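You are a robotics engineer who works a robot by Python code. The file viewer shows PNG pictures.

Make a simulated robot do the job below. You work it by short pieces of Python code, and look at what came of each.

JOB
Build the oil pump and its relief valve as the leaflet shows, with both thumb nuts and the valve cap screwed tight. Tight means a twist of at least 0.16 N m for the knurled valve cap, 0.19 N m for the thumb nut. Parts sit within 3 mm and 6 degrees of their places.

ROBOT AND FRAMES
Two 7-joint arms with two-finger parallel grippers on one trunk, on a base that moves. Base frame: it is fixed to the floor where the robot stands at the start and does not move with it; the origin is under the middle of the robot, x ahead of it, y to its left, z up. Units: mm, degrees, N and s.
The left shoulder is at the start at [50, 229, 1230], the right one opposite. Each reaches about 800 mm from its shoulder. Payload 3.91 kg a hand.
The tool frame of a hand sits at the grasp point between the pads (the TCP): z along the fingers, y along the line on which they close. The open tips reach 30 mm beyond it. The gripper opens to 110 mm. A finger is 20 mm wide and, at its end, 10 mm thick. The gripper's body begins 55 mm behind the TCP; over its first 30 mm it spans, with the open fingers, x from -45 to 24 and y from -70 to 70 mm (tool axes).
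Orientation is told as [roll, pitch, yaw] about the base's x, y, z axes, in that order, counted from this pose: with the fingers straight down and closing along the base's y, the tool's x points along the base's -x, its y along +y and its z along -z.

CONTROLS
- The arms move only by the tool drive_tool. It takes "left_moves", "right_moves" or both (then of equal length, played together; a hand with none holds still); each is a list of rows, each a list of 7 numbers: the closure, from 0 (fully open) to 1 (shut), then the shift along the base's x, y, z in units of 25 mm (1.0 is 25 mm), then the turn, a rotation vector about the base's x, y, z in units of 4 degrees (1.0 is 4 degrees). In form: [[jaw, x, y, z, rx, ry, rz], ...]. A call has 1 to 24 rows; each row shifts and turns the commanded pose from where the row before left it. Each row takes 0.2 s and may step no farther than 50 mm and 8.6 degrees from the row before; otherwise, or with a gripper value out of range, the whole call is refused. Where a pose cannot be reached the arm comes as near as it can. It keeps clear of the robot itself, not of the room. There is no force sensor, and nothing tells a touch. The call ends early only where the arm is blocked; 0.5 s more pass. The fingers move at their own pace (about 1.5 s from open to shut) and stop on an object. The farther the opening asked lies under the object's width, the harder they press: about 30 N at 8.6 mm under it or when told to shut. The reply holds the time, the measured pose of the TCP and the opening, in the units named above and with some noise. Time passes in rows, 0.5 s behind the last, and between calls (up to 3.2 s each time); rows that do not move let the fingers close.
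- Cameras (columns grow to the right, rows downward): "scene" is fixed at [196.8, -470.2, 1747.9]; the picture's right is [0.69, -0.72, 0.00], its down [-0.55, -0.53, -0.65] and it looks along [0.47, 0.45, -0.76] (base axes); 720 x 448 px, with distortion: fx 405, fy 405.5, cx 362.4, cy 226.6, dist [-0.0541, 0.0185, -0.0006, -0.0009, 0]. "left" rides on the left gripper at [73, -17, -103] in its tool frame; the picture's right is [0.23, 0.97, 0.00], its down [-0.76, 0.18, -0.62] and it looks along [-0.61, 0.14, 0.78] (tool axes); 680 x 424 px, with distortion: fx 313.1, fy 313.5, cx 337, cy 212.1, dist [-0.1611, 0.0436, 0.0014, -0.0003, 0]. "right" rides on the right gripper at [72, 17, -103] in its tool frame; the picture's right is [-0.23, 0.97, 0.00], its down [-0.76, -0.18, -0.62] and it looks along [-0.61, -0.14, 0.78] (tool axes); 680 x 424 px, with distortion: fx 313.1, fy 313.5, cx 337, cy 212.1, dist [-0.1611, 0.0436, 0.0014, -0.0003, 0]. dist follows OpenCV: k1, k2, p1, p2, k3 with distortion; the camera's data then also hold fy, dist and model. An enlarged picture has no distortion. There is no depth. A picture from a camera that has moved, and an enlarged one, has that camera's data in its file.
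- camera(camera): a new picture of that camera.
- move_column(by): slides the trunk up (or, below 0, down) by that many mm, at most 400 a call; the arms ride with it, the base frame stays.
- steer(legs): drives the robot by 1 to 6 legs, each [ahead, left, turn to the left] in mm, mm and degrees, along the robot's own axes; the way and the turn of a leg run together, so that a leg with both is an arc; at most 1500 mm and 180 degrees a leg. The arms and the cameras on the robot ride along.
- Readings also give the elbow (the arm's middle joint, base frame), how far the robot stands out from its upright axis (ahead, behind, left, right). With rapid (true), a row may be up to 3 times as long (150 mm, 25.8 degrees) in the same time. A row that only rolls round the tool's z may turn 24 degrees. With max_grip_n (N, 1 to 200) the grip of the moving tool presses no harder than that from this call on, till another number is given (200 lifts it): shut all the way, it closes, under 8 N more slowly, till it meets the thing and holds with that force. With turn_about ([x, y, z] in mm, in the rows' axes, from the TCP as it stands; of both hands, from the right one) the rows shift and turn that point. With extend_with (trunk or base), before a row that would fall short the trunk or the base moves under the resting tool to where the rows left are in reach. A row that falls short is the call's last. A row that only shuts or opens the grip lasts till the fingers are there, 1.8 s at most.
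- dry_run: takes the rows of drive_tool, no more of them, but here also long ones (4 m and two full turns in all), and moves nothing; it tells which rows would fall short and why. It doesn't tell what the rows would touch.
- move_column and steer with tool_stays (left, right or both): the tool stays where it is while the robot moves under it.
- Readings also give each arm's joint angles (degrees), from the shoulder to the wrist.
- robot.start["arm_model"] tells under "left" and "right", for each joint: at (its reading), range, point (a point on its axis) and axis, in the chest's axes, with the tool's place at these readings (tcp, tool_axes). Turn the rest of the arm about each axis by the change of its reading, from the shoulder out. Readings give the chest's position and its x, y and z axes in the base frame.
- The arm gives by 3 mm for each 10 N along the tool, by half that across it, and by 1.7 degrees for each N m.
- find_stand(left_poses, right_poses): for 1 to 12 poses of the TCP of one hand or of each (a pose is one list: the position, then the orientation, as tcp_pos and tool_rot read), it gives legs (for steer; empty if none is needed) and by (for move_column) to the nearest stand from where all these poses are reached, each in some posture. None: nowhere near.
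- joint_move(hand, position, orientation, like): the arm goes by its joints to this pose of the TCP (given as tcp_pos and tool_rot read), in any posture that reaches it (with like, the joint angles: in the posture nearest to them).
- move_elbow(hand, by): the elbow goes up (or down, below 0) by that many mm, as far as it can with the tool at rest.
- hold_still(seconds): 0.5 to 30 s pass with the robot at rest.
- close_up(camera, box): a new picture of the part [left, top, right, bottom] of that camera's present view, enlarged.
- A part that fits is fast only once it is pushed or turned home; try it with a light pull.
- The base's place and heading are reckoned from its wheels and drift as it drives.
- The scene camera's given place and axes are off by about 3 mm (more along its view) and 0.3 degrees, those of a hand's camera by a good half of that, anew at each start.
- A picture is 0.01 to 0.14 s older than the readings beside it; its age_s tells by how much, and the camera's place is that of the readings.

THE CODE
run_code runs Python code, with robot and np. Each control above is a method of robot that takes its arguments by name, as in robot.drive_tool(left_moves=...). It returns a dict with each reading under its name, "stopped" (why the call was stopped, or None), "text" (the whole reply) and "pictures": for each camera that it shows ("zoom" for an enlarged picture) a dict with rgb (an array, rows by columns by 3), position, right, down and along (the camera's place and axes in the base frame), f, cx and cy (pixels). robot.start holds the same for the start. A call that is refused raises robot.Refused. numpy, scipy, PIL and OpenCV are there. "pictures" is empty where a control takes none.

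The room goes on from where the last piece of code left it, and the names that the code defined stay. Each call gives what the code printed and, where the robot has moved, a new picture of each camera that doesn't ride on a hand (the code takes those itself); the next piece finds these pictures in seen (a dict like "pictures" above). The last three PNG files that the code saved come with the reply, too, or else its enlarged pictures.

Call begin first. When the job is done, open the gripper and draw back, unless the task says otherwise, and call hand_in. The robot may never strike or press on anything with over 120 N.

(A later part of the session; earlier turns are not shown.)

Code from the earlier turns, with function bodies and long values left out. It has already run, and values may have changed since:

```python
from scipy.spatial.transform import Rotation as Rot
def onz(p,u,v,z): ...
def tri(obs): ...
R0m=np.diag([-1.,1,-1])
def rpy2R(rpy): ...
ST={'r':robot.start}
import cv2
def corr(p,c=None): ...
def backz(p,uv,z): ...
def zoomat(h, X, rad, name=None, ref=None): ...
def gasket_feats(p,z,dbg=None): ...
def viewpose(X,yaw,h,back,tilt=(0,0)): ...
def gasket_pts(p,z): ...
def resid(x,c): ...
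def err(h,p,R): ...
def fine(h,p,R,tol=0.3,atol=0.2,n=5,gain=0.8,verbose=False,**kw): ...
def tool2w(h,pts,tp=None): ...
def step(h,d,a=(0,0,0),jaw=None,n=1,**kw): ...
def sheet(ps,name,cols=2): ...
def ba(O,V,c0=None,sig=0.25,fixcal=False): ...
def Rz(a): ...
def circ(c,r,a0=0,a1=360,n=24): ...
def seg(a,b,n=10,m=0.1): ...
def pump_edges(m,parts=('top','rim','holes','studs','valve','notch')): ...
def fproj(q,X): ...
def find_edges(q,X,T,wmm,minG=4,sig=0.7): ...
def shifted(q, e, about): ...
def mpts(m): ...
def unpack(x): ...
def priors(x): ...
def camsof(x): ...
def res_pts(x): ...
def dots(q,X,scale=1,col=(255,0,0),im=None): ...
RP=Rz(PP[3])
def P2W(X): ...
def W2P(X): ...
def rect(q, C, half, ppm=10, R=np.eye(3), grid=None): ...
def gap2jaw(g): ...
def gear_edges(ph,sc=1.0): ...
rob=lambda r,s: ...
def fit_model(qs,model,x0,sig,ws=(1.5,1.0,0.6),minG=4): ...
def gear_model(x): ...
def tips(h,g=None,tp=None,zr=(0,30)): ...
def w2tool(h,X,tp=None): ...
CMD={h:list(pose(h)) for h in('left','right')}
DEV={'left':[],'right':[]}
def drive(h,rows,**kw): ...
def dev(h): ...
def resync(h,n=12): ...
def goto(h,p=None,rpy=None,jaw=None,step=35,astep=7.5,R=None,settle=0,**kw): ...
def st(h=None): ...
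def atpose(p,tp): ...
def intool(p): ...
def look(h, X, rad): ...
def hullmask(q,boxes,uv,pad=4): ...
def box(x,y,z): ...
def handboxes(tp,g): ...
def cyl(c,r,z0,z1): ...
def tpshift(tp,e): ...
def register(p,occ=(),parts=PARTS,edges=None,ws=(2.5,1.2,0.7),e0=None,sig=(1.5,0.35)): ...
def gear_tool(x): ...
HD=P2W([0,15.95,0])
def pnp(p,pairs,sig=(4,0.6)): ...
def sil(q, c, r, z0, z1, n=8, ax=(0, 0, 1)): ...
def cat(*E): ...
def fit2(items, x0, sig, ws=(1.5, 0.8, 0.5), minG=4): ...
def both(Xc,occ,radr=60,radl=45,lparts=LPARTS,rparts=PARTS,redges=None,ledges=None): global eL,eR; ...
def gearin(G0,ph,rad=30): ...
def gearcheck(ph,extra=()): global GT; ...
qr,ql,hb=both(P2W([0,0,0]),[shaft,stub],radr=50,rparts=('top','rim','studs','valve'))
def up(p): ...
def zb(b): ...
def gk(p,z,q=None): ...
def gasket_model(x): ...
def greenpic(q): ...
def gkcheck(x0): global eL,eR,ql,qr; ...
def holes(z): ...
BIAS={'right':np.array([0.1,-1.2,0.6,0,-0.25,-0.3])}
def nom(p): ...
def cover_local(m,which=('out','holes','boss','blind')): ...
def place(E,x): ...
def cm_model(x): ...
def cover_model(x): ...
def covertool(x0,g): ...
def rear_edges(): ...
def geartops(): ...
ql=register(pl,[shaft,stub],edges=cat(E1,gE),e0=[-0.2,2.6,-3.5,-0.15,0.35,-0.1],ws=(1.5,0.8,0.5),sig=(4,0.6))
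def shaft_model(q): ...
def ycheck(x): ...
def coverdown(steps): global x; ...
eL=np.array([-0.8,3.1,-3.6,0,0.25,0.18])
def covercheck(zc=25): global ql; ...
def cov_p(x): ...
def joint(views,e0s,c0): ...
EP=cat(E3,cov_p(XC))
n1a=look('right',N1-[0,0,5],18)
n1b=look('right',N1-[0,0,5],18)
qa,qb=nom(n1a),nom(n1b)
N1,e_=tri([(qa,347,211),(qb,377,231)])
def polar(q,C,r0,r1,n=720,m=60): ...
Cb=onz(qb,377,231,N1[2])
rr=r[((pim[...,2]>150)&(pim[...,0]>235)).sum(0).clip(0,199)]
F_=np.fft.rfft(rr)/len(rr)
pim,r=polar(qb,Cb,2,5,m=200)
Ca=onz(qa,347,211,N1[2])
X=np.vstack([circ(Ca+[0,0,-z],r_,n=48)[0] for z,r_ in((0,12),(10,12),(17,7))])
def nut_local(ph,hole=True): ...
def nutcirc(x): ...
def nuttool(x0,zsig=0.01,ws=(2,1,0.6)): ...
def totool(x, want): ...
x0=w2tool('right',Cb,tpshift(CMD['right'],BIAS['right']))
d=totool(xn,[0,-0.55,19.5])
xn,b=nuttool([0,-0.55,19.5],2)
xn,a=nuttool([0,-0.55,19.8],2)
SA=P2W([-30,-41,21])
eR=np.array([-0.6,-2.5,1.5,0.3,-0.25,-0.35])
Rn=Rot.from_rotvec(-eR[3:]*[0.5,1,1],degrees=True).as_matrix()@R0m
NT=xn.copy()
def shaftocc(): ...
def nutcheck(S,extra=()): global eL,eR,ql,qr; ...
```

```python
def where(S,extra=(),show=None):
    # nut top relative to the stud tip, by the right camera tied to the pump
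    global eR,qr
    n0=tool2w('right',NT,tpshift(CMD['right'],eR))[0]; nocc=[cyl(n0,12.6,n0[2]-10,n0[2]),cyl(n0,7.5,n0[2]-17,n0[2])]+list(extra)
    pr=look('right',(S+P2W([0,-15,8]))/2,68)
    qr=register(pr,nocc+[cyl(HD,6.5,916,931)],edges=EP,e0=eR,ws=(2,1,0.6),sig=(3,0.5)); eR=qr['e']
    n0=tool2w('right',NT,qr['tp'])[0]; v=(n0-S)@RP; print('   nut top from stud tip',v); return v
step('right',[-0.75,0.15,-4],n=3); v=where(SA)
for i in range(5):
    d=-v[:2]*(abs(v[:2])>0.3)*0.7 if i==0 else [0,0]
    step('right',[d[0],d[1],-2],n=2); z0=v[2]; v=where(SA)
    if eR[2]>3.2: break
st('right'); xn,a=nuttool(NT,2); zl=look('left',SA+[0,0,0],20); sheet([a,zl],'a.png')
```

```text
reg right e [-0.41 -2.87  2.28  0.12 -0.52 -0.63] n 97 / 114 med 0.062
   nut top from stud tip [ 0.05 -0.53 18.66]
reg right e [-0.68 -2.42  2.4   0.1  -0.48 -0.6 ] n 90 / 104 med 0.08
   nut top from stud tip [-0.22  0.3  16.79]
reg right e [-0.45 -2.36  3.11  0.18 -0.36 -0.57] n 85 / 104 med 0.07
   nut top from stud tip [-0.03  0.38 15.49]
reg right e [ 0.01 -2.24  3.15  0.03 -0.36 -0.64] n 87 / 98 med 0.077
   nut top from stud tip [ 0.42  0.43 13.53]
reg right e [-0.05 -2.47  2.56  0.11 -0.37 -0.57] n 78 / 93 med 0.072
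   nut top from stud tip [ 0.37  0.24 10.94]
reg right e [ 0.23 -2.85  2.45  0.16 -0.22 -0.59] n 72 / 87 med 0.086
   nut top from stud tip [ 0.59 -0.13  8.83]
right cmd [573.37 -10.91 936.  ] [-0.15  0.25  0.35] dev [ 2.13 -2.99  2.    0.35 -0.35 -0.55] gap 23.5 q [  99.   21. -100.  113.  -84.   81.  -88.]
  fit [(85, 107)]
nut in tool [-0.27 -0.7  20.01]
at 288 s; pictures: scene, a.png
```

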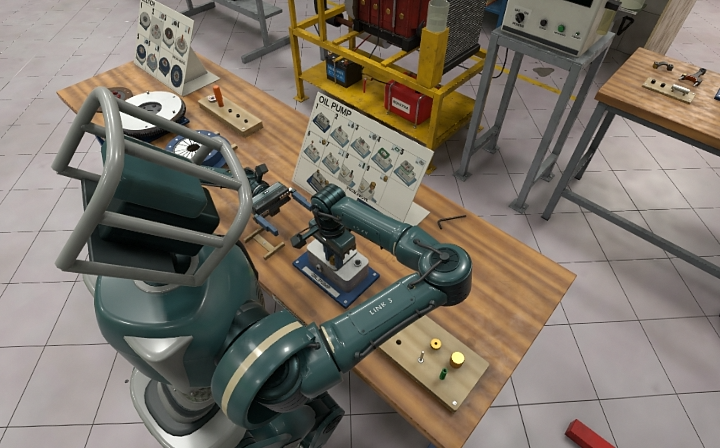

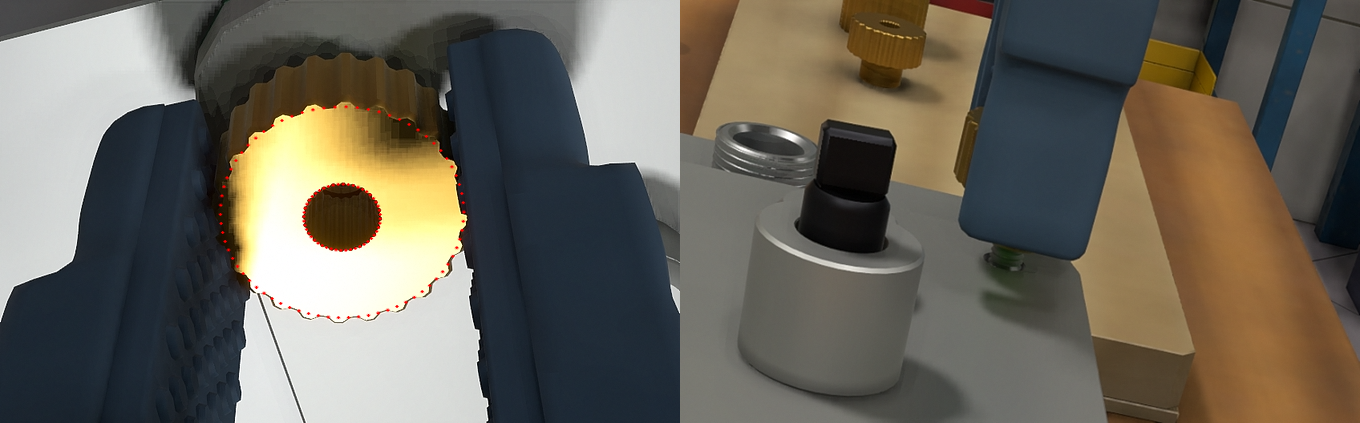

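```python
NT=np.array([-0.35,-0.72,20.1])
for i in range(4):
    step('right',[-0.3 if i==0 else 0,0,-1.5],n=2); z0=v[2]; v=where(SA)
    if eR[2]>4.2: break
st('right'); xn,a=nuttool(NT,2); zl=look('left',SA+[0,0,0],20); sheet([a,zl],'a.png')
```

```text
reg right e [ 0.82 -2.45  3.35  0.04 -0.4  -0.74] n 79 / 88 med 0.084
   nut top from stud tip [0.78 0.3  8.59]
reg right e [ 0.95 -2.56  4.82  0.09 -0.17 -0.66] n 83 / 91 med 0.094
   nut top from stud tip [0.82 0.2  8.56]
right cmd [573.07 -10.91 933.  ] [-0.15  0.25  0.35] dev [ 2.43 -2.89  5.    0.35 -0.45 -0.55] gap 23.4 q [  99.   21. -100.  113.  -85.   81.  -87.]
  fit [(85, 106)]
nut in tool [-0.76 -0.77 20.73]
at 289 s; pictures: scene, a.png
```

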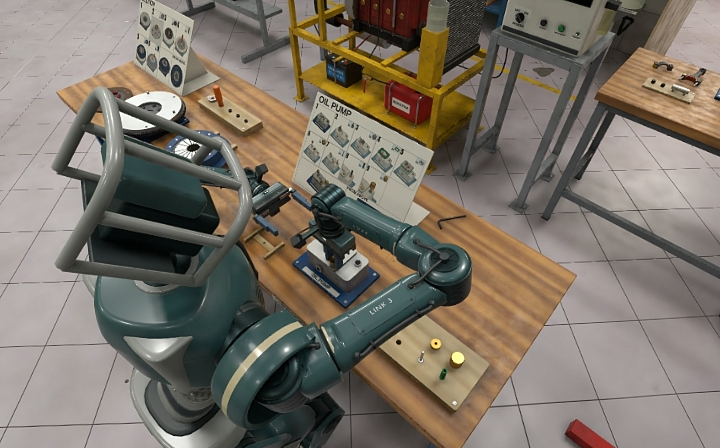

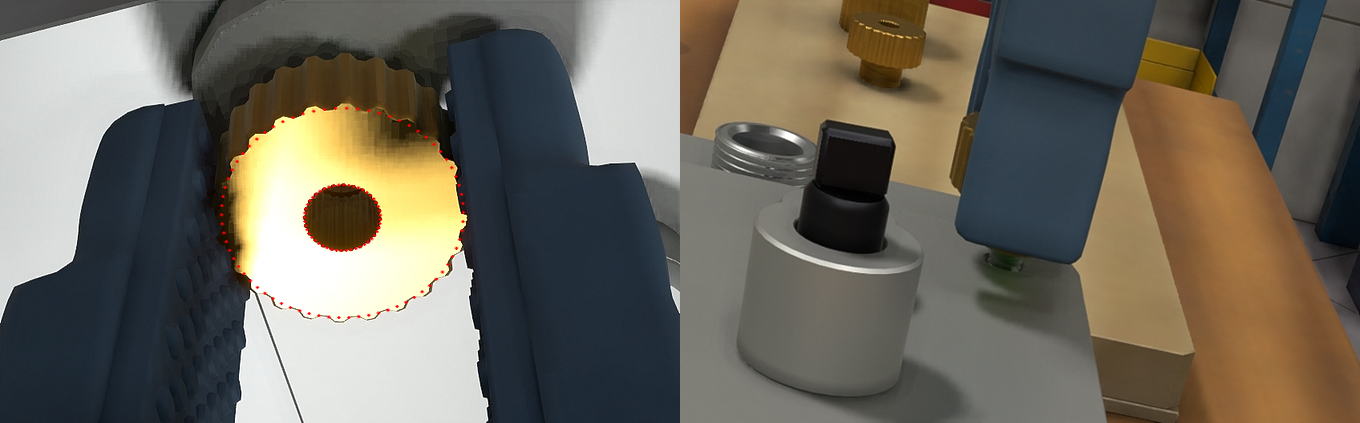

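```python
def flute(p=None,x=None):
    # phase of the flutes in the hand's picture (degrees, modulo 15)
    p=look('right',tool2w('right',NT,CMD['right'])[0],20) if p is None else p
    q=intool(p); best=None
    x=NT if x is None else x
    a=np.radians(np.r_[np.arange(-50,50,0.5),np.arange(130,230,0.5)]); X=np.c_[x[0]+11.7*np.cos(a),x[1]+11.7*np.sin(a),np.full(len(a),x[2])]; T=np.c_[-np.sin(a),np.cos(a),0*a]
    uv,n,ok=find_edges(q,X,T,0.8); W=backz(q,uv,x[2]); r=np.linalg.norm(W[:,:2]-x[:2],axis=1); a=np.arctan2(W[:,1]-x[1],W[:,0]-x[0])
    A=np.c_[np.ones(len(a)),np.cos(a),np.sin(a),np.cos(24*a),np.sin(24*a)][ok]; c=np.linalg.lstsq(A,r[ok],rcond=None)[0]
    return round(float(np.degrees(np.arctan2(c[4],c[3]))/24%15),2),round(float(np.hypot(c[3],c[4])),2)
def turn(deg,dz=0,d=(0,0),per=7.5):
    n=int(np.ceil(abs(deg)/per)); return step('right',[d[0],d[1],dz],a=[0,0,deg],n=n)
step('right',[-0.4,0,0.8]); print(flute())
for i in range(4):
    turn(-45,-0.2); st('right'); print('   flute',flute()); v=where(SA)
    if dev('right')[5]>0.1: break
zl=look('left',SA+[0,0,0],20); sheet([dots(qr,qr['used']),zl],'a.png')
```

```text
(14.44, 0.34)
right cmd [572.67 -10.91 933.6 ] [ -0.15   0.25 -44.65] dev [ 2.63 -2.99  4.2  -0.21 -0.57 -0.35] gap 23.4 q [ 102.   20. -101.  113.  -83.   79.  -43.]
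   flute (14.03, 0.34)
reg right e [ 1.45 -3.19  3.76 -0.2  -0.62  0.47] n 101 / 111 med 0.101
   nut top from stud tip [ 0.45 -0.49  8.1 ]
right cmd [572.67 -10.91 933.4 ] [ -0.15   0.25 -89.65] dev [ 2.43 -3.09  4.2  -0.35 -0.45 -0.15] gap 23.4 q [ 103.   20. -102.  113.  -82.   78.    2.]
   flute (13.75, 0.33)
reg right e [ 1.31 -3.62  4.22 -0.36 -0.39  0.45] n 100 / 112 med 0.05
   nut top from stud tip [-0.18 -0.5   8.36]
right cmd [572.67 -10.91 933.2 ] [  -0.15    0.25 -134.65] dev [ 2.33 -2.89  4.3  -0.57 -0.07 -0.55] gap 23.4 q [ 105.   19. -104.  112.  -80.   76.   47.]
   flute (13.48, 0.34)
reg right e [ 0.94 -3.95  3.96 -0.72 -0.07  0.11] n 119 / 124 med 0.023
   nut top from stud tip [-0.63 -0.32  7.9 ]
right cmd [572.67 -10.91 933.  ] [  -0.15    0.25 -179.65] dev [ 1.93 -2.99  4.2  -0.35  0.35 -0.15] gap 23.4 q [ 107.   19. -107.  112.  -79.   74.   91.]
   flute (13.74, 0.34)
reg right e [ 0.42 -3.76  4.   -0.65  0.16  0.2 ] n 142 / 161 med 0.076
   nut top from stud tip [-0.75  0.32  7.73]
at 296 s; pictures: scene, a.png
```

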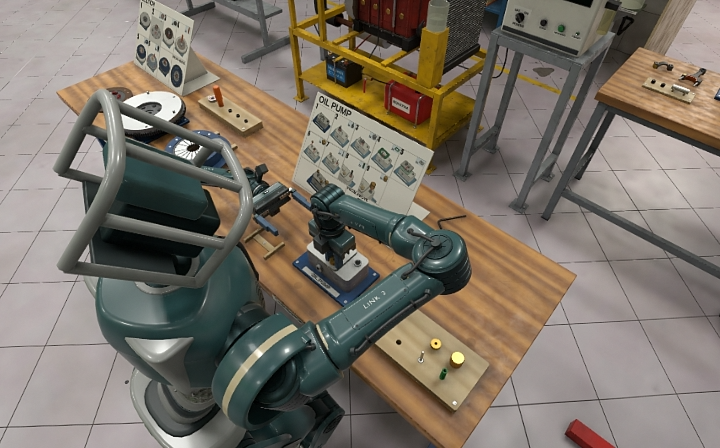

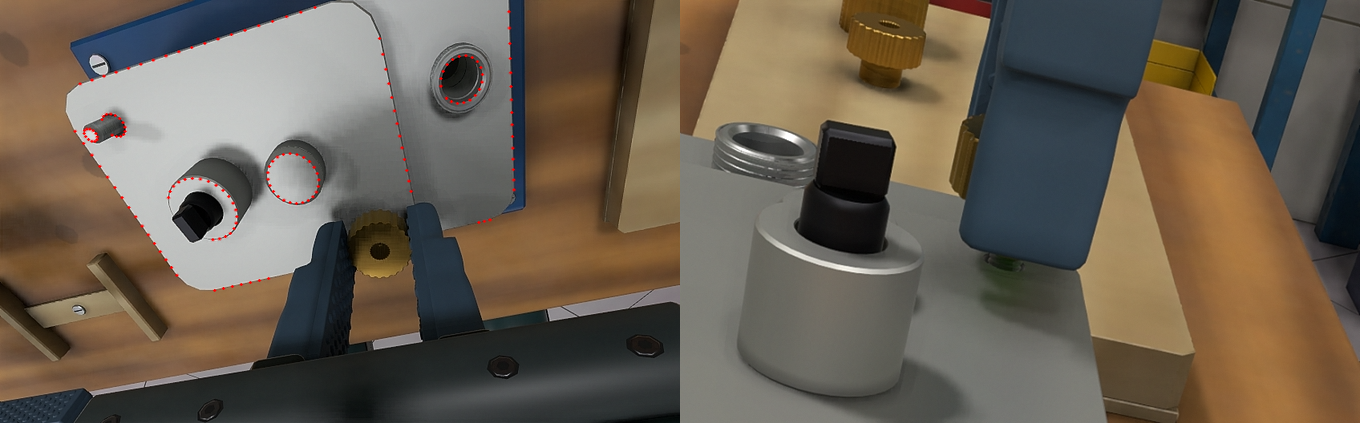

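```python
def regrip(yaw,S,up=0.0,gap=32,force=25,zt=20.2,lift=15):
    global NT
    step('right',[0,0,up],jaw=gap2jaw(gap)); step('right',[0,0,0],n=2)
    step('right',[0,0,lift],n=2)
    cur=CUR[0]; turn(yaw-cur+4,per=8.4); turn(-4); CUR[0]=yaw
    step('right',[0,0,-lift+2],n=3)
    xn,a=nuttool([-0.3,-0.65,zt+2],1.0); d=totool(xn,[-0.3,-0.65,zt])
    step('right',[d[0],d[1],np.clip(d[2],-3.5,0)],n=2)
    step('right',[0,0,0],jaw=1.0,max_grip_n=force); step('right',[0,0,0],n=1)
    xn,a=nuttool([-0.3,-0.65,zt],0.7); NT=xn; st('right'); return a
CUR=[-179.65]
def stroke(S,steps,pitch=1.5,extra=()):
    f0=flute()[0]; out=[]
    for s_ in steps:
        turn(-s_,-pitch*s_/360); CUR[0]-=s_; f=flute(); dv=dev('right'); slip=(f[0]-f0+7.5)%15-7.5
        print('yaw',round(CUR[0],1),'dev',dv,'flute',f,'slip',round(slip,2)); v=where(S,extra); f0=f[0]
        if abs(slip)>1.5 or dv[5]>0.25: print('RESISTANCE'); return True
    return False
a=regrip(60,SA,up=1.6); eR=np.array([0,-2.8,2.4,0.2,-0.3,0.3]); v=where(SA)
stroke(SA,[60,60,60,60])
zl=look('left',SA+[0,0,0],20); sheet([a,zl],'a.png')
```

```text
fit [(91, 116)]
nut in tool [ 0.44 -0.91 20.1 ]
  fit [(91, 110)]
nut in tool [-0.65 -0.38 19.71]
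right cmd [572.52 -11.68 936.6 ] [-0.15  0.25 60.  ] dev [ 1.48 -3.82  2.9   0.26  0.14 -0.6 ] gap 23.5 q [  96.   21.  -95.  113.  -86.   85. -147.]
reg right e [-0.21 -3.35  2.87  0.04  0.24 -0.62] n 68 / 76 med 0.013
   nut top from stud tip [-0.64 -0.3  10.6 ]
yaw 0 dev [ 1.08 -2.92  3.25  0.35 -0.15 -0.4 ] flute (13.11, 0.34) slip 0.12
reg right e [-0.21 -1.66  2.9  -0.06 -0.1   0.05] n 80 / 90 med 0.099
   nut top from stud tip [-0.6   0.66 10.38]
yaw -60 dev [ 1.18 -1.62  2.6   0.35 -0.32 -0.7 ] flute (13.1, 0.33) slip -0.01
reg right e [ 0.86 -1.49  3.18  0.28 -0.26  0.1 ] n 105 / 106 med 0.048
   nut top from stud tip [-0.11  0.66 10.41]
yaw -120 dev [ 2.58 -1.62  3.05  0.07 -0.56 -0.7 ] flute (13.0, 0.32) slip -0.1
reg right e [ 1.79 -1.95  3.06 -0.21 -0.54 -0.52] n 120 / 124 med 0.02
   nut top from stud tip [ 0.34  0.45 10.03]
yaw -180 dev [ 2.68 -3.02  1.9  -0.15 -0.25 -0.8 ] flute (13.07, 0.31) slip 0.07
reg right e [ 1.76 -3.04  3.14 -0.46 -0.33 -0.6 ] n 141 / 162 med 0.084
   nut top from stud tip [ 0.32 -0.02  9.86]
at 316 s; pictures: scene, a.png
```

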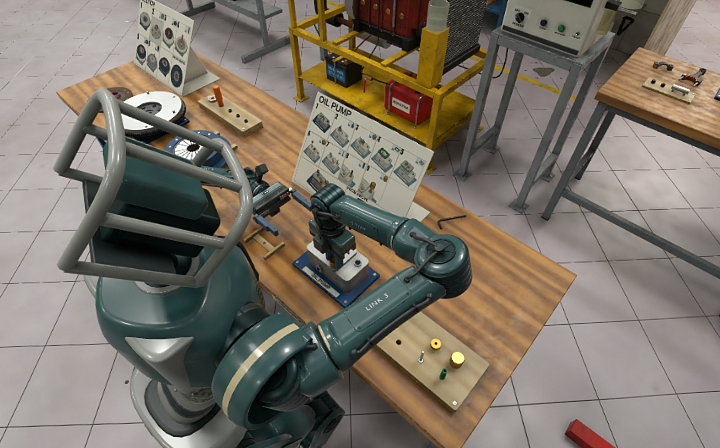

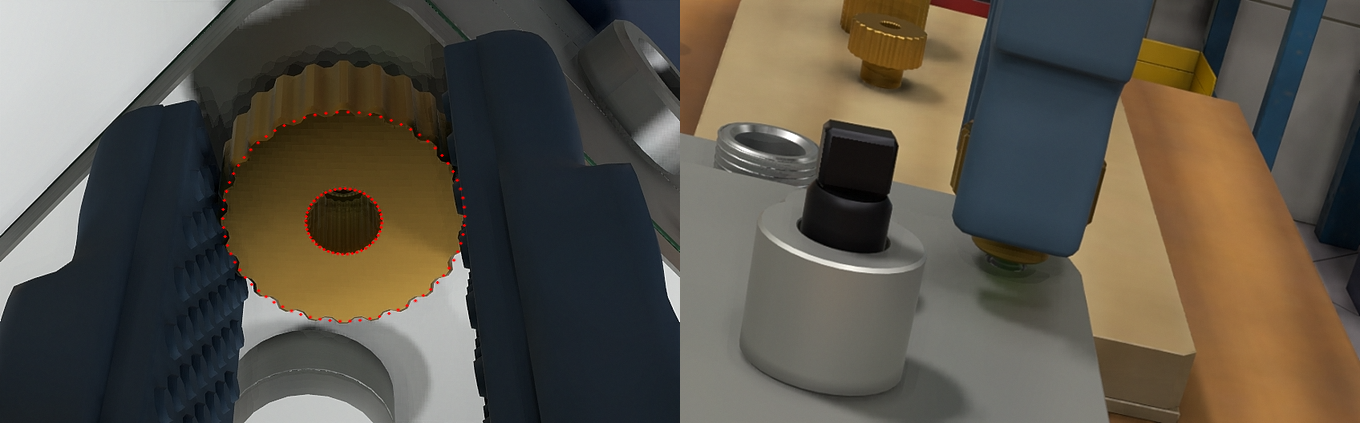

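```python
step('right',[0,0,0],jaw=gap2jaw(32)); step('right',[0,0,0],n=2); step('right',[0,0,40],n=4); turn(180,per=8.4); CUR[0]+=180
def nutside(S,extra=()):
    global eR,eL,qr,ql
    nocc=[cyl(S,12.6,S[2]-12,S[2]+9)]+list(extra)
    pr=look('right',(S+P2W([0,-15,8]))/2,68); pl=look('left',P2W([0,0,18]),48)
    qr=register(pr,nocc+[cyl(HD,6.5,916,931)],edges=EP,e0=eR,ws=(2.5,1,0.6),sig=(3,0.5)); eR=qr['e']; hb=handboxes(qr['tp'],pr['gap'])
    ql=register(pl,nocc+hb+[cyl(HD,6.5,916,931),cyl(HD,10.5,897,912)],edges=EP,e0=eL,ws=(1.8,1,0.6),sig=(4,0.6)); eL=ql['e']
    zl=atpose(look('left',S+[0,0,-2],18),ql['tp']); zr=atpose(look('right',S+[0,0,3],20),qr['tp'])
    best=None
    for z in(4,6,8):
        x=fit2([(zl,nutcirc,[]),(zr,nutcirc,hb)],S+[0,0,z],[0.6,0.6,2],ws=(1.5,0.8,0.5)); 
        uv,n,ok=find_edges(zr,*nutcirc(x),0.5); sc=ok.sum()+find_edges(zl,*nutcirc(x),0.5)[2].sum()
        if best is None or sc>best[0]: best=(sc,x)
    x=best[1]; print('nut top from stud tip',(x-S)@RP)
    sheet([dots(zl,nutcirc(x)[0]),dots(zr,nutcirc(x)[0]),zl,zr],'a.png'); return x
eR=np.array([0,-2.6,2.4,0.1,-0.3,0]); xa=nutside(SA)
```

```text
reg right e [-0.92 -2.16  2.97  0.17 -0.61 -1.25] n 104 / 114 med 0.062
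reg left e [-0.56  1.23 -3.55  0.13  0.39  0.12] n 93 / 110 med 0.076
  fit [(28, 36), (77, 96)]
  fit [(23, 42), (96, 120)]
  fit [(86, 111), (81, 119)]
nut top from stud tip [-0.04  0.26  8.38]
at 323 s; pictures: scene, a.png
```

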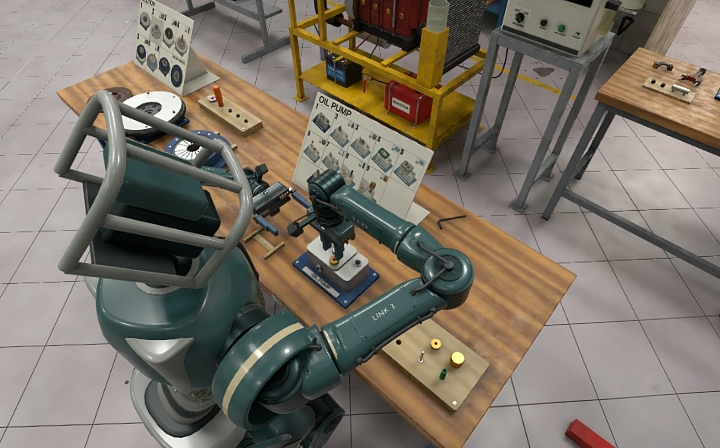

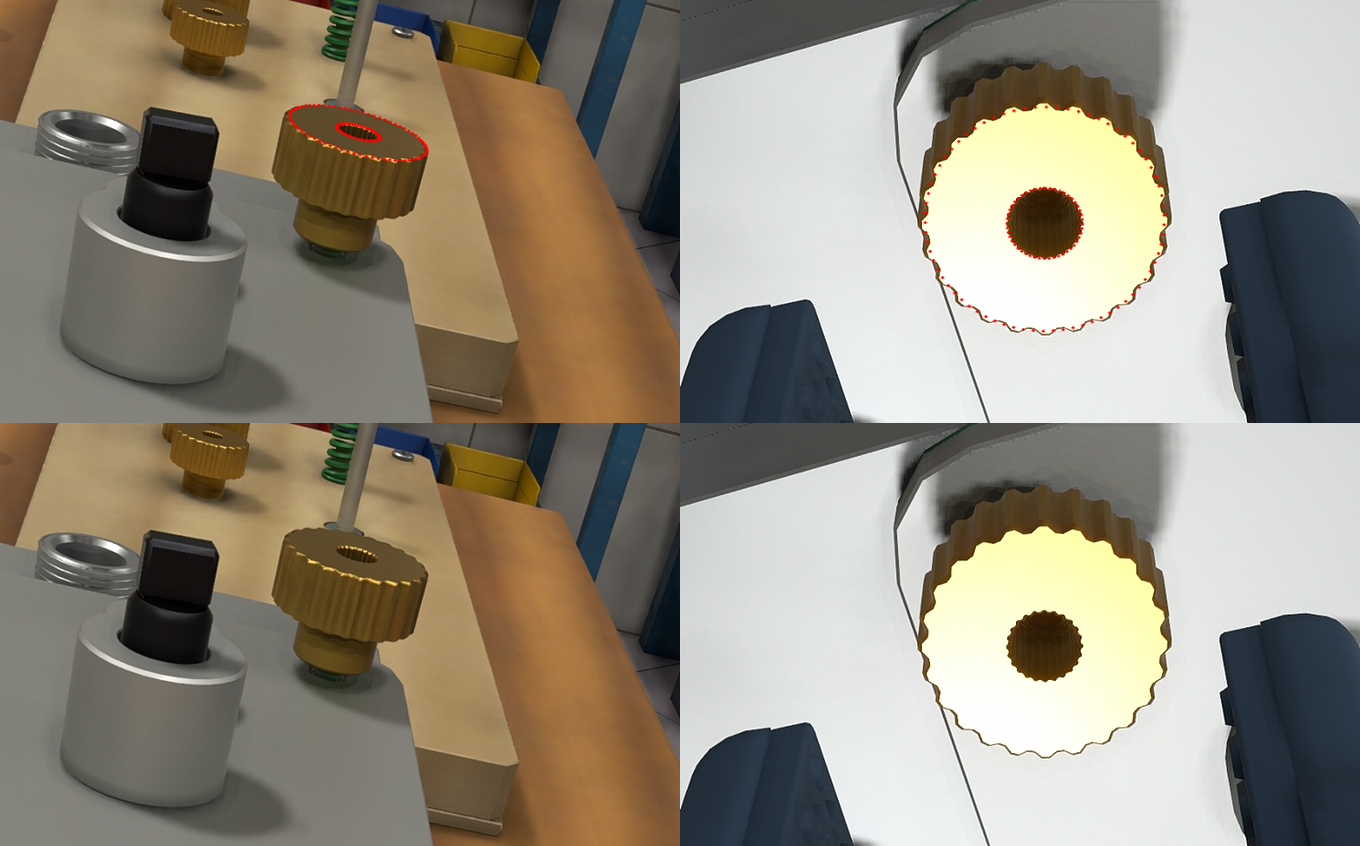

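```python
WANT=np.array([-0.2,-0.6,20.0])
def grip_at(xn_w,S,yaw=60,force=25,extra=()):
    # hand is above the nut with open fingers; xn_w is the nut's top centre
    global NT,eR,qr
    turn(yaw-CUR[0]+3,per=8.4); turn(-3); CUR[0]=yaw
    tp=tpshift(CMD['right'],eR); d=xn_w-tool2w('right',WANT+[0,0,3],tp)[0]; step('right',d,n=max(2,int(abs(d[2])/8)))
    pr=look('right',(S+P2W([0,-15,8]))/2,68); nocc=[cyl(xn_w,12.6,xn_w[2]-18,xn_w[2])]+list(extra)
    qr=register(pr,nocc+[cyl(HD,6.5,916,931)],edges=EP,e0=eR*[1,1,1,0,0,0],ws=(2.5,1,0.6),sig=(3,0.5)); eR=qr['e']
    xt=w2tool('right',xn_w,qr['tp']); xn,a=nuttool(xt,0.01); d=totool(xn,WANT); print('   by pump',xt,'move',d)
    step('right',d,n=2); step('right',[0,0,0],jaw=1.0,max_grip_n=force); step('right',[0,0,0],n=1)
    NT,a=nuttool(WANT,0.01); st('right')
def letgo(S,extra=()):
    step('right',[0,0,0],jaw=gap2jaw(32)); step('right',[0,0,0],n=2); step('right',[0,0,35],n=4); turn(-CUR[0],per=8.4); CUR[0]=0
    return nutside(S,extra)
grip_at(xa,SA); hit=stroke(SA,[60,60,60,60],1.2)
if not hit: xa=letgo(SA)
```

```text
reg right e [-0.61 -2.82  3.16  0.09  0.08 -0.32] n 77 / 81 med 0.028
  fit [(85, 115)]
nut in tool [-0.94 -0.29 23.18]
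   by pump [-0.76 -0.22 23.18] move [ 0.1   0.78 -3.18]
  fit [(75, 108)]
nut in tool [ 0.26 -0.53 20.  ]
right cmd [573.63 -11.04 934.39] [-0.15  0.25 60.  ] dev [ 0.57 -2.86  3.91  0.29  0.   -0.3 ] gap 23.3 q [  91.   21.  -91.  112.  -90.   89. -147.]
yaw 0 dev [ 0.67 -3.06  4.01  0.25 -0.35 -0.6 ] flute (13.17, 0.33) slip -0.04
reg right e [ 0.22 -2.17  3.69 -0.19 -0.19 -0.01] n 80 / 89 med 0.089
   nut top from stud tip [0.07 0.57 8.72]
yaw -60 dev [ 0.67 -3.16  4.01 -0.28 -0.22 -0.6 ] flute (13.19, 0.33) slip 0.02
reg right e [ 0.65 -3.24  3.82 -0.21 -0.16 -0.57] n 109 / 112 med 0.049
   nut top from stud tip [0.15 0.08 8.65]
yaw -120 dev [ 0.47 -3.16  4.11 -0.41  0.18 -0.5 ] flute (13.05, 0.34) slip -0.14
reg right e [ 0.16 -3.69  3.68 -0.53 -0.02  0.12] n 112 / 121 med 0.015
   nut top from stud tip [-0.06  0.11  8.31]
yaw -180 dev [ 0.47 -2.96  4.31 -0.35  0.35 -0.4 ] flute (12.94, 0.33) slip -0.11
reg right e [-0.31 -3.65  3.79 -0.61  0.34  0.18] n 142 / 161 med 0.085
   nut top from stud tip [0.03 0.11 8.21]
reg right e [-1.26 -0.92  0.76 -0.96 -1.64 -0.87] n 48 / 59 med 0.092
reg left e [-0.54  1.33 -3.52  0.11  0.46  0.13] n 102 / 117 med 0.079
  fit [(27, 38), (93, 120)]
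  fit [(27, 43), (92, 120)]
  fit [(47, 75), (97, 116)]
nut top from stud tip [-1.39  0.33  7.66]
at 344 s; pictures: scene, a.png
```

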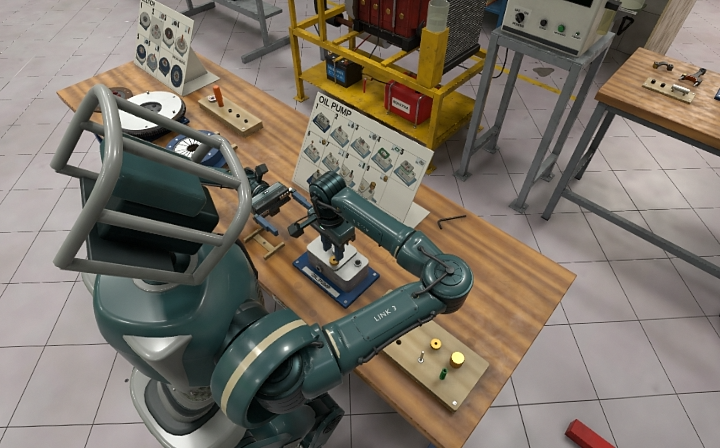

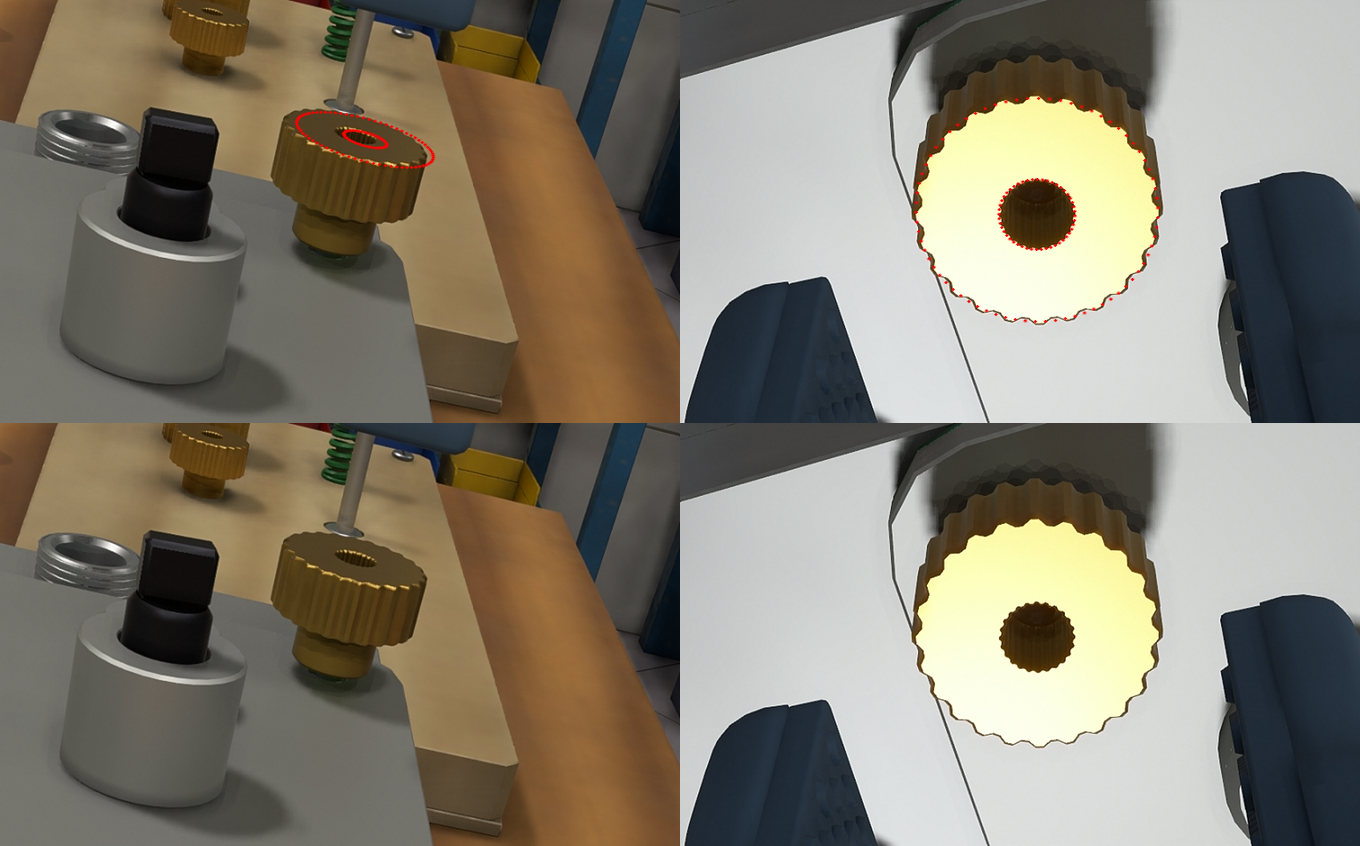

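```python
ER0=np.array([0,-2.9,3.5,0,-0.1,-0.2])
def nutheight(S,z0,extra=()):
    global eL,ql
    pl=look('left',P2W([0,0,18]),48); hb=handboxes(tpshift(CMD['right'],ER0),32)
    ql=register(pl,[cyl(S,12.6,S[2]-12,S[2]+9)]+list(extra)+hb+[cyl(HD,6.5,916,931),cyl(HD,10.5,897,912)],edges=EP,e0=eL,ws=(1.8,1,0.6),sig=(4,0.6)); eL=ql['e']
    zl=atpose(look('left',S+[0,0,-2],18),ql['tp'])
    x=fit2([(zl,nutcirc,[])],np.r_[S[:2]+[0,0.1],S[2]+z0],[0.4,0.01,1],ws=(1.0,0.6,0.4)); print('NUT top from stud tip',(x-S)@RP)
    sheet([dots(zl,nutcirc(x)[0]),zl],'a.png'); return x
def grip_at(xn_w,yaw=60,force=25):
    global NT,eR
    turn(yaw-CUR[0]+3,per=8.4); turn(-3); CUR[0]=yaw; eR=ER0.copy()
    d=xn_w-tool2w('right',WANT+[0,0,3],tpshift(CMD['right'],ER0))[0]; step('right',d,n=max(2,int(abs(d[2])/8)))
    xn,a=nuttool(WANT+[0,0,3],0.01); d=totool(xn,WANT)
    step('right',d,n=2); step('right',[0,0,0],jaw=1.0,max_grip_n=force); step('right',[0,0,0],n=1)
    NT,a=nuttool(WANT,0.01); st('right')
def stroke(S,steps,pitch=1.0,extra=()):
    f0=flute()[0]
    for s_ in steps:
        turn(-s_,-pitch*s_/360); CUR[0]-=s_; f=flute(); dv=dev('right'); slip=(f[0]-f0+7.5)%15-7.5
        print('yaw',round(CUR[0],1),'dev',dv,'flute',f,'slip',round(slip,2)); f0=f[0]
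        if abs(slip)>0.9 or dv[5]>0.0: print('RESISTANCE'); return True
    return False
def letgo():
    step('right',[0,0,0],jaw=gap2jaw(32)); step('right',[0,0,0],n=2); step('right',[0,0,35],n=4)
xa=nutheight(SA,7.7)
grip_at(xa); hit=stroke(SA,[40]*6)
if not hit: letgo(); xa=nutheight(SA,xa[2]-SA[2]-0.67)
```

```text
reg left e [-0.58  1.31 -3.54  0.1   0.45  0.14] n 101 / 117 med 0.085
  fit [(95, 114)]
NUT top from stud tip [0.22 0.09 7.77]
  fit [(82, 115)]
nut in tool [-0.07 -0.96 23.  ]
  fit [(89, 110)]
nut in tool [ 0.39 -0.41 20.  ]
right cmd [573.33 -11.49 933.43] [-0.15  0.25 60.  ] dev [ 1.67 -2.91  4.47  0.29  0.   -0.3 ] gap 23.5 q [  87.   21.  -88.  113.  -92.   92. -147.]
yaw 20 dev [ 1.57 -2.81  4.48  0.26 -0.28 -0.3 ] flute (12.97, 0.33) slip 0.03
yaw -20 dev [ 1.57 -2.61  4.49  0.05 -0.29 -0.5 ] flute (13.03, 0.33) slip 0.06
yaw -60 dev [ 1.67 -2.51  4.5  -0.19 -0.17 -0.4 ] flute (13.15, 0.33) slip 0.12
yaw -100 dev [ 0.17 -3.41  4.41 -0.17 -0.12 -0.4 ] flute (13.11, 0.31) slip -0.04
yaw -140 dev [ 0.27 -3.41  4.32 -0.21  0.02 -0.5 ] flute (12.94, 0.34) slip -0.17
yaw -180 dev [ 0.27 -3.61  4.34 -0.15  0.25 -0.3 ] flute (13.15, 0.33) slip 0.21
reg left e [-0.56  1.4  -3.48  0.11  0.43  0.12] n 100 / 115 med 0.087
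  fit [(92, 111)]
NUT top from stud tip [0.17 0.1  7.13]
at 362 s; pictures: scene, a.png
```

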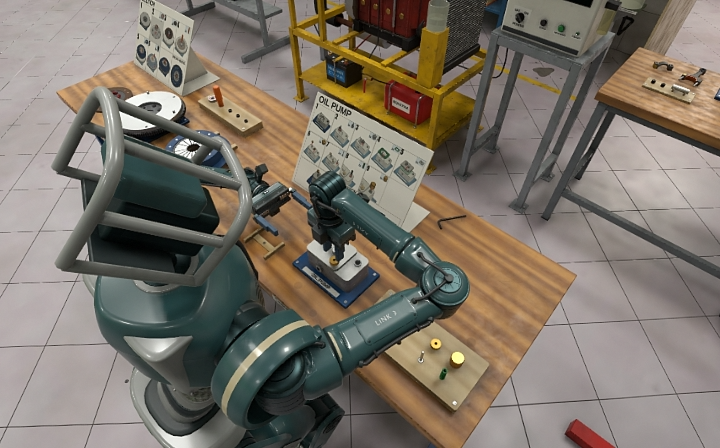

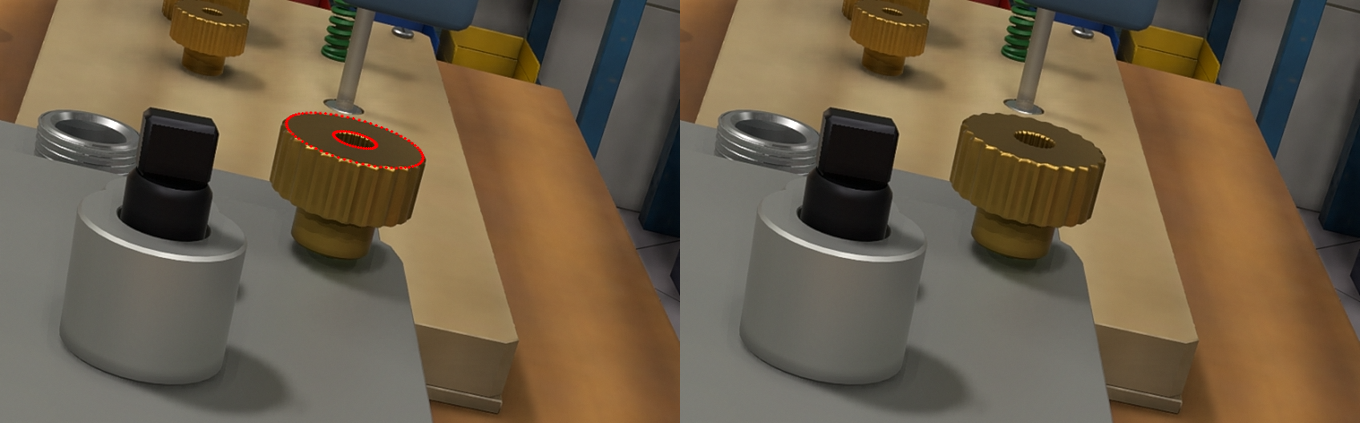

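```python
ER0=np.array([0.3,-3.0,4.0,0,-0.1,-0.2])
for k in range(3):
    grip_at(xa); hit=stroke(SA,[20]*12)
    if hit: break
    letgo(); xa=nutheight(SA,xa[2]-SA[2]-0.67)
print(ST['r']['right_elbow'])
```

```text
fit [(89, 117)]
nut in tool [ 0.42 -1.67 23.  ]
  fit [(90, 111)]
nut in tool [ 0.19 -0.37 20.  ]
right cmd [573.34 -12.17 932.3 ] [-0.15  0.25 60.  ] dev [ 1.66 -2.23  5.    0.26  0.14 -0.4 ] gap 23.6 q [  83.   21.  -83.  112.  -94.   97. -147.]
yaw 40 dev [ 1.46 -2.13  4.96  0.22  0.12 -0.3 ] flute (12.82, 0.34) slip -0.05
yaw 20 dev [ 1.36 -2.03  5.02  0.38 -0.02 -0.4 ] flute (12.8, 0.32) slip -0.02
yaw 0 dev [ 1.36 -1.93  4.97  0.35 -0.15 -0.4 ] flute (12.93, 0.31) slip 0.13
yaw -20 dev [ 1.16 -3.33  5.83  0.34 -0.39 -0.4 ] flute (12.9, 0.32) slip -0.03
yaw -40 dev [ 1.16 -3.13  5.78  0.23 -0.26 -0.4 ] flute (13.04, 0.31) slip 0.14
yaw -60 dev [ 1.36 -3.13  5.84  0.25 -0.14 -0.7 ] flute (13.13, 0.33) slip 0.09
yaw -80 dev [ 1.36 -3.13  5.89  0.03 -0.45 -0.5 ] flute (12.86, 0.32) slip -0.27
yaw -100 dev [ 1.56 -3.13  6.05  0.22 -0.19 -0.5 ] flute (12.76, 0.32) slip -0.1
yaw -120 dev [ 0.96 -2.53  5.2  -0.15  0.03 -0.3 ] flute (12.79, 0.3) slip 0.03
yaw -140 dev [ 0.96 -2.53  5.36 -0.01 -0.07 -0.5 ] flute (12.6, 0.29) slip -0.19
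yaw -160 dev [ 0.96 -2.63  5.32 -0.16 -0.   -0.7 ] flute (12.61, 0.27) slip 0.01
yaw -180 dev [ 1.06 -2.73  5.37 -0.15  0.05 -0.9 ] flute (12.82, 0.26) slip 0.21
reg left e [-0.56  1.34 -3.48  0.12  0.38  0.1 ] n 97 / 114 med 0.08
  fit [(97, 115)]
NUT top from stud tip [0.12 0.1  6.43]
  fit [(87, 115)]
nut in tool [ 1.5  -1.12 23.  ]
  fit [(84, 106)]
nut in tool [-0.17 -0.2  20.  ]
right cmd [572.28 -12.84 931.59] [-0.15  0.25 60.  ] dev [ 1.12 -2.16  7.21  0.38 -0.05 -0.7 ] gap 23.5 q [  83.   21.  -82.  113.  -94.   98. -147.]
yaw 40 dev [ 0.82 -1.66  6.97  0.26 -0.24 -0.8 ] flute (12.81, 0.35) slip 0.05
yaw 20 dev [ 0.52 -1.16  6.92  0.26 -0.28 -0.6 ] flute (12.92, 0.34) slip 0.11
yaw 0 dev [ 0.62 -0.36  7.28  0.25 -0.25 -0.7 ] flute (12.88, 0.31) slip -0.04
yaw -20 dev [ 0.22 -0.46  5.73  0.15 -0.32 -0.8 ] flute (13.02, 0.31) slip 0.14
yaw -40 dev [ 0.52 -0.16  5.69  0.37 -0.25 -1.  ] flute (13.05, 0.33) slip 0.03
yaw -60 dev [ 1.42 -0.66  7.24  0.37 -0.54 -0.5 ] flute (13.09, 0.32) slip 0.04
yaw -80 dev [ 1.92 -0.46  7.3   0.12 -0.43 -0.5 ] flute (12.94, 0.32) slip -0.15
yaw -100 dev [ 2.82  0.24  7.15  0.16 -0.49 -0.7 ] flute (12.84, 0.32) slip -0.1
yaw -120 dev [ 3.32 -0.06  7.21  0.21 -0.53 -0.7 ] flute (12.91, 0.3) slip 0.07
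yaw -140 dev [ 3.32  0.34  6.97 -0.06 -0.63 -1.  ] flute (12.91, 0.3) slip 0.0
yaw -160 dev [ 3.52 -0.16  7.12  0.01 -0.47 -0.9 ] flute (12.8, 0.3) slip -0.11
yaw -180 dev [ 3.52 -1.26  6.28 -0.05 -0.45 -0.9 ] flute (13.09, 0.29) slip 0.29
reg left e [-0.4   1.56 -3.28  0.07  0.62  0.13] n 101 / 118 med 0.099
  fit [(94, 112)]
NUT top from stud tip [0.28 0.09 5.87]
  fit [(86, 117)]
nut in tool [ 2.2  -1.31 23.  ]
  fit [(86, 103)]
nut in tool [ 0.21 -0.04 20.  ]
right cmd [572.24 -13.53 931.04] [-0.15  0.25 60.  ] dev [ 1.16 -2.37  7.86  0.48  0.12 -0.8 ] gap 23.6 q [  82.   21.  -82.  113.  -94.   97. -147.]
yaw 40 dev [ 0.56 -1.97  7.82  0.43  0.03 -0.7 ] flute (12.94, 0.35) slip 0.0
yaw 20 dev [ 0.86 -0.97  8.37  0.57  0.04 -0.9 ] flute (12.98, 0.34) slip 0.04
yaw 0 dev [ 0.96 -1.17  6.43  0.45 -0.25 -0.9 ] flute (13.04, 0.33) slip 0.06
yaw -20 dev [-0.14 -0.57  7.48  0.63 -0.18 -0.7 ] flute (12.64, 0.32) slip -0.4
yaw -40 dev [ 0.16 -0.27  7.54  0.48 -0.6  -0.4 ] flute (11.68, 0.3) slip -0.96
RESISTANCE
[566.6, -311.9, 1077.2]
at 426 s; pictures: scene, a.png
```

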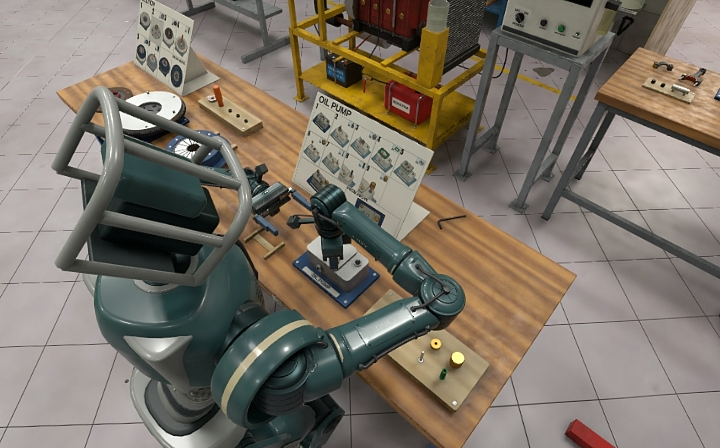

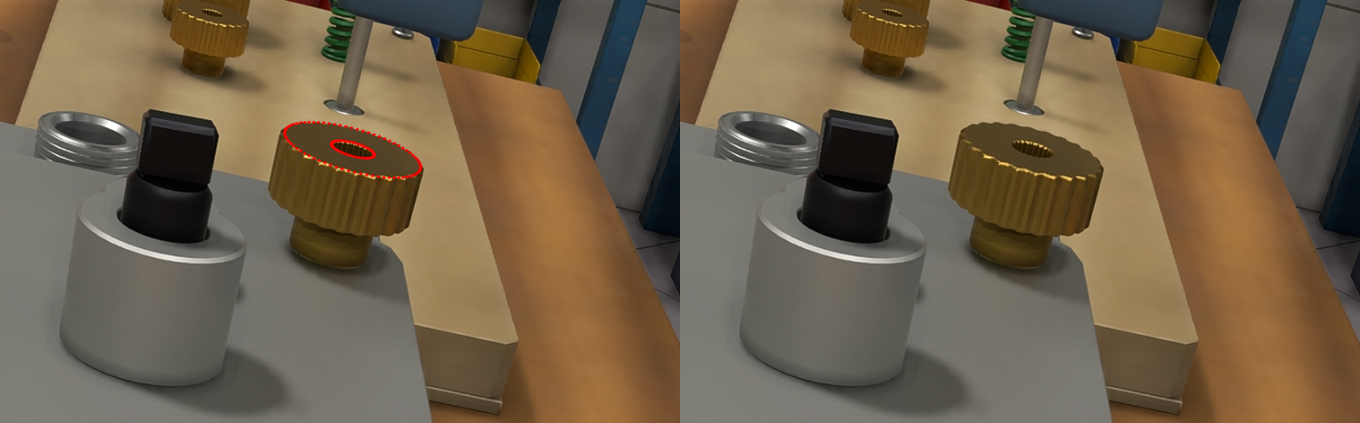

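```python
def tighten(n,s_=5):
    f0=flute()[0]; tot=0
    for i in range(n):
        turn(-s_); CUR[0]-=s_; f=flute(); dv=dev('right'); slip=(f[0]-f0+10)%15-10; f0=f[0]; tot+=slip
        print('yaw',round(CUR[0],1),'dev',dv,'flute',f,'slip',round(slip,2),'q7',ST['r']['right_joint angles'][6],'gap',ST['r']['right_finger_gap'])
        if abs(slip)>0.7*s_ : print('fingers slip'); break
tighten(6)
```

```text
yaw -45 dev [ 0.36 -0.17  7.54  0.42 -0.35 -0.2 ] flute (11.48, 0.3) slip -0.15 q7 -42.4 gap 23.6
yaw -50 dev [ 1.66 -0.17  8.24  0.68 -0.28 -0.6 ] flute (11.19, 0.3) slip -0.29 q7 -37.0 gap 23.6
yaw -55 dev [ 1.76 -0.07  8.24  0.41 -0.5  -0.4 ] flute (10.84, 0.28) slip -0.35 q7 -32.2 gap 23.6
yaw -60 dev [ 1.96  0.03  8.14  0.31 -0.45 -0.7 ] flute (10.4, 0.27) slip -0.44 q7 -27.0 gap 23.6
yaw -65 dev [ 2.16  0.03  8.14  0.23 -0.39 -0.2 ] flute (10.25, 0.25) slip -0.15 q7 -22.5 gap 23.7
yaw -70 dev [ 2.16 -0.37  8.54  0.68 -0.55 -0.61] flute (9.14, 0.2) slip -1.11 q7 -17.2 gap 23.7
at 429 s; pictures: scene, 705_zoom.png, 707_zoom.png, 709_zoom.png
```

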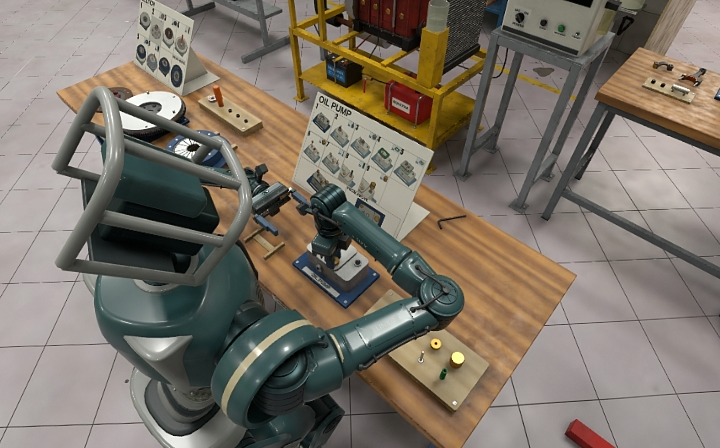

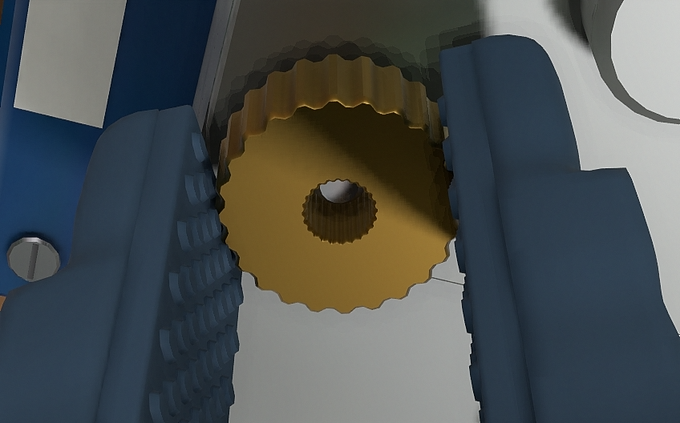

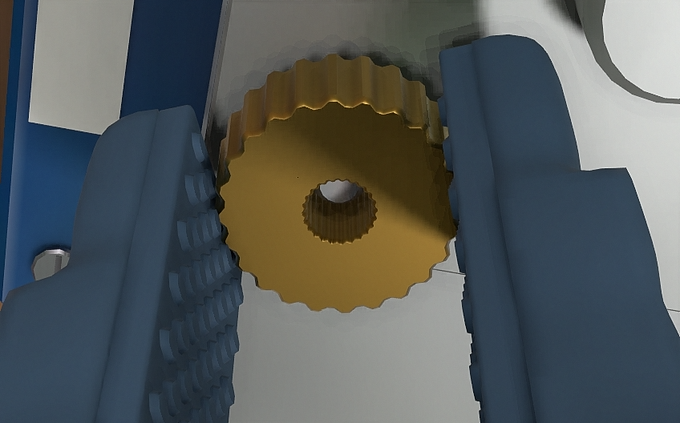

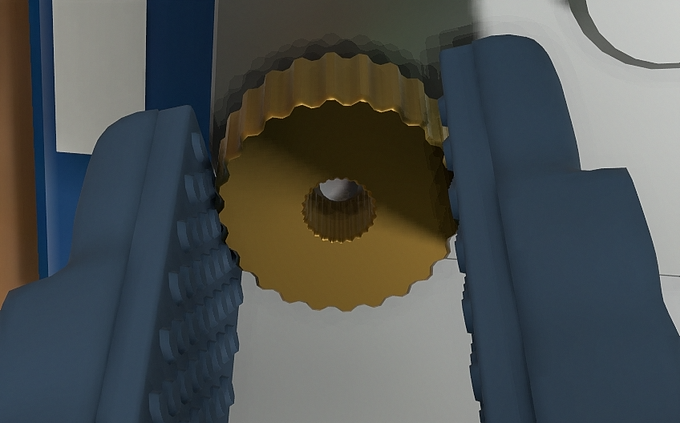

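```python
letgo(); xa=nutheight(SA,5.6)
DEV['right']=[]
for dz in(4,-4,4,-4,4,-4): step('right',[0,0,dz])
resync('right',6); st('right')
Rn=rpy2R([0,0,CUR[0]]); goto('right',R=Rn); ER0=np.zeros(6); eR=ER0.copy()
def grip_at(xn_w,S,yaw=60,force=25,extra=(),want=WANT,tool=None,occr=12.6):
    global NT,eR,qr
    tool=tool or nuttool
    turn(yaw-CUR[0]+3,per=8.4); turn(-3); CUR[0]=yaw
    e=np.mean(DEV['right'][-2:],0)*[1,1,1,0,0,0]
    d=xn_w-tool2w('right',want+[0,0,4],tpshift(CMD['right'],e))[0]; step('right',d,n=max(2,int(abs(d[2])/8)))
    e=np.mean(DEV['right'][-3:],0)
    pr=look('right',(S+P2W([0,-15,8]))/2,68); nocc=[cyl(xn_w,occr,896,xn_w[2])]+list(extra)
    qr=register(pr,nocc+[cyl(HD,6.5,916,931)],edges=EP,e0=e,ws=(2,1,0.6),sig=(3,0.4)); eR=qr['e']
    if np.abs(eR-e)[:3].max()>2: print('   fit doubted'); eR=e
    xt=w2tool('right',xn_w,tpshift(CMD['right'],eR)); xn,a=tool(xt,0.01); d=totool(xn,want); print('   by pump',xt,'move',d,'mean dev',e)
    step('right',d,n=2); step('right',[0,0,0],jaw=1.0,max_grip_n=force); step('right',[0,0,0],n=1)
    NT,a=tool(want,0.01); st('right')
grip_at(xa,SA,yaw=0,force=25)
tighten(8)
```

```text
reg left e [-0.38  1.53 -3.53  0.03  0.73  0.14] n 98 / 116 med 0.074
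  fit [(96, 116)]
NUT top from stud tip [0.24 0.09 5.72]
resync right [ 0.72 -1.97  7.89 -0.08 -0.51 -0.6 ]
right cmd [572.97 -15.5  973.65] [  0.3   0.  -70.6] dev [ 0.53  0.4  -0.55 -0.   -0.   -0.  ] gap 31.4 q [ 86.  21. -80. 113. -90. 100. -16.]
reg right e [-1.38 -0.12  0.79 -0.17  0.25 -0.05] n 68 / 80 med 0.069
  fit [(89, 120)]
nut in tool [-1.68 -0.26 25.08]
   by pump [-1.72 -0.4  25.08] move [ 1.48  0.34 -5.08] mean dev [-0.58 -0.26  0.27 -0.03 -0.13 -0.07]
  fit [(86, 111)]
nut in tool [-0.3 -0.6 20. ]
right cmd [575.   -13.39 934.1 ] [0. 0. 0.] dev [-0.8  -0.91 -0.5  -0.1  -0.1  -0.  ] gap 23.7 q [ 82.  21. -83. 112. -95.  97. -87.]
yaw -5 dev [-0.8  -0.91 -0.5  -0.21 -0.08  0.3 ] flute (0.51, 0.33) slip -4.15 q7 -82.7 gap 23.6
fingers slip
at 442 s; pictures: scene, a.png
```

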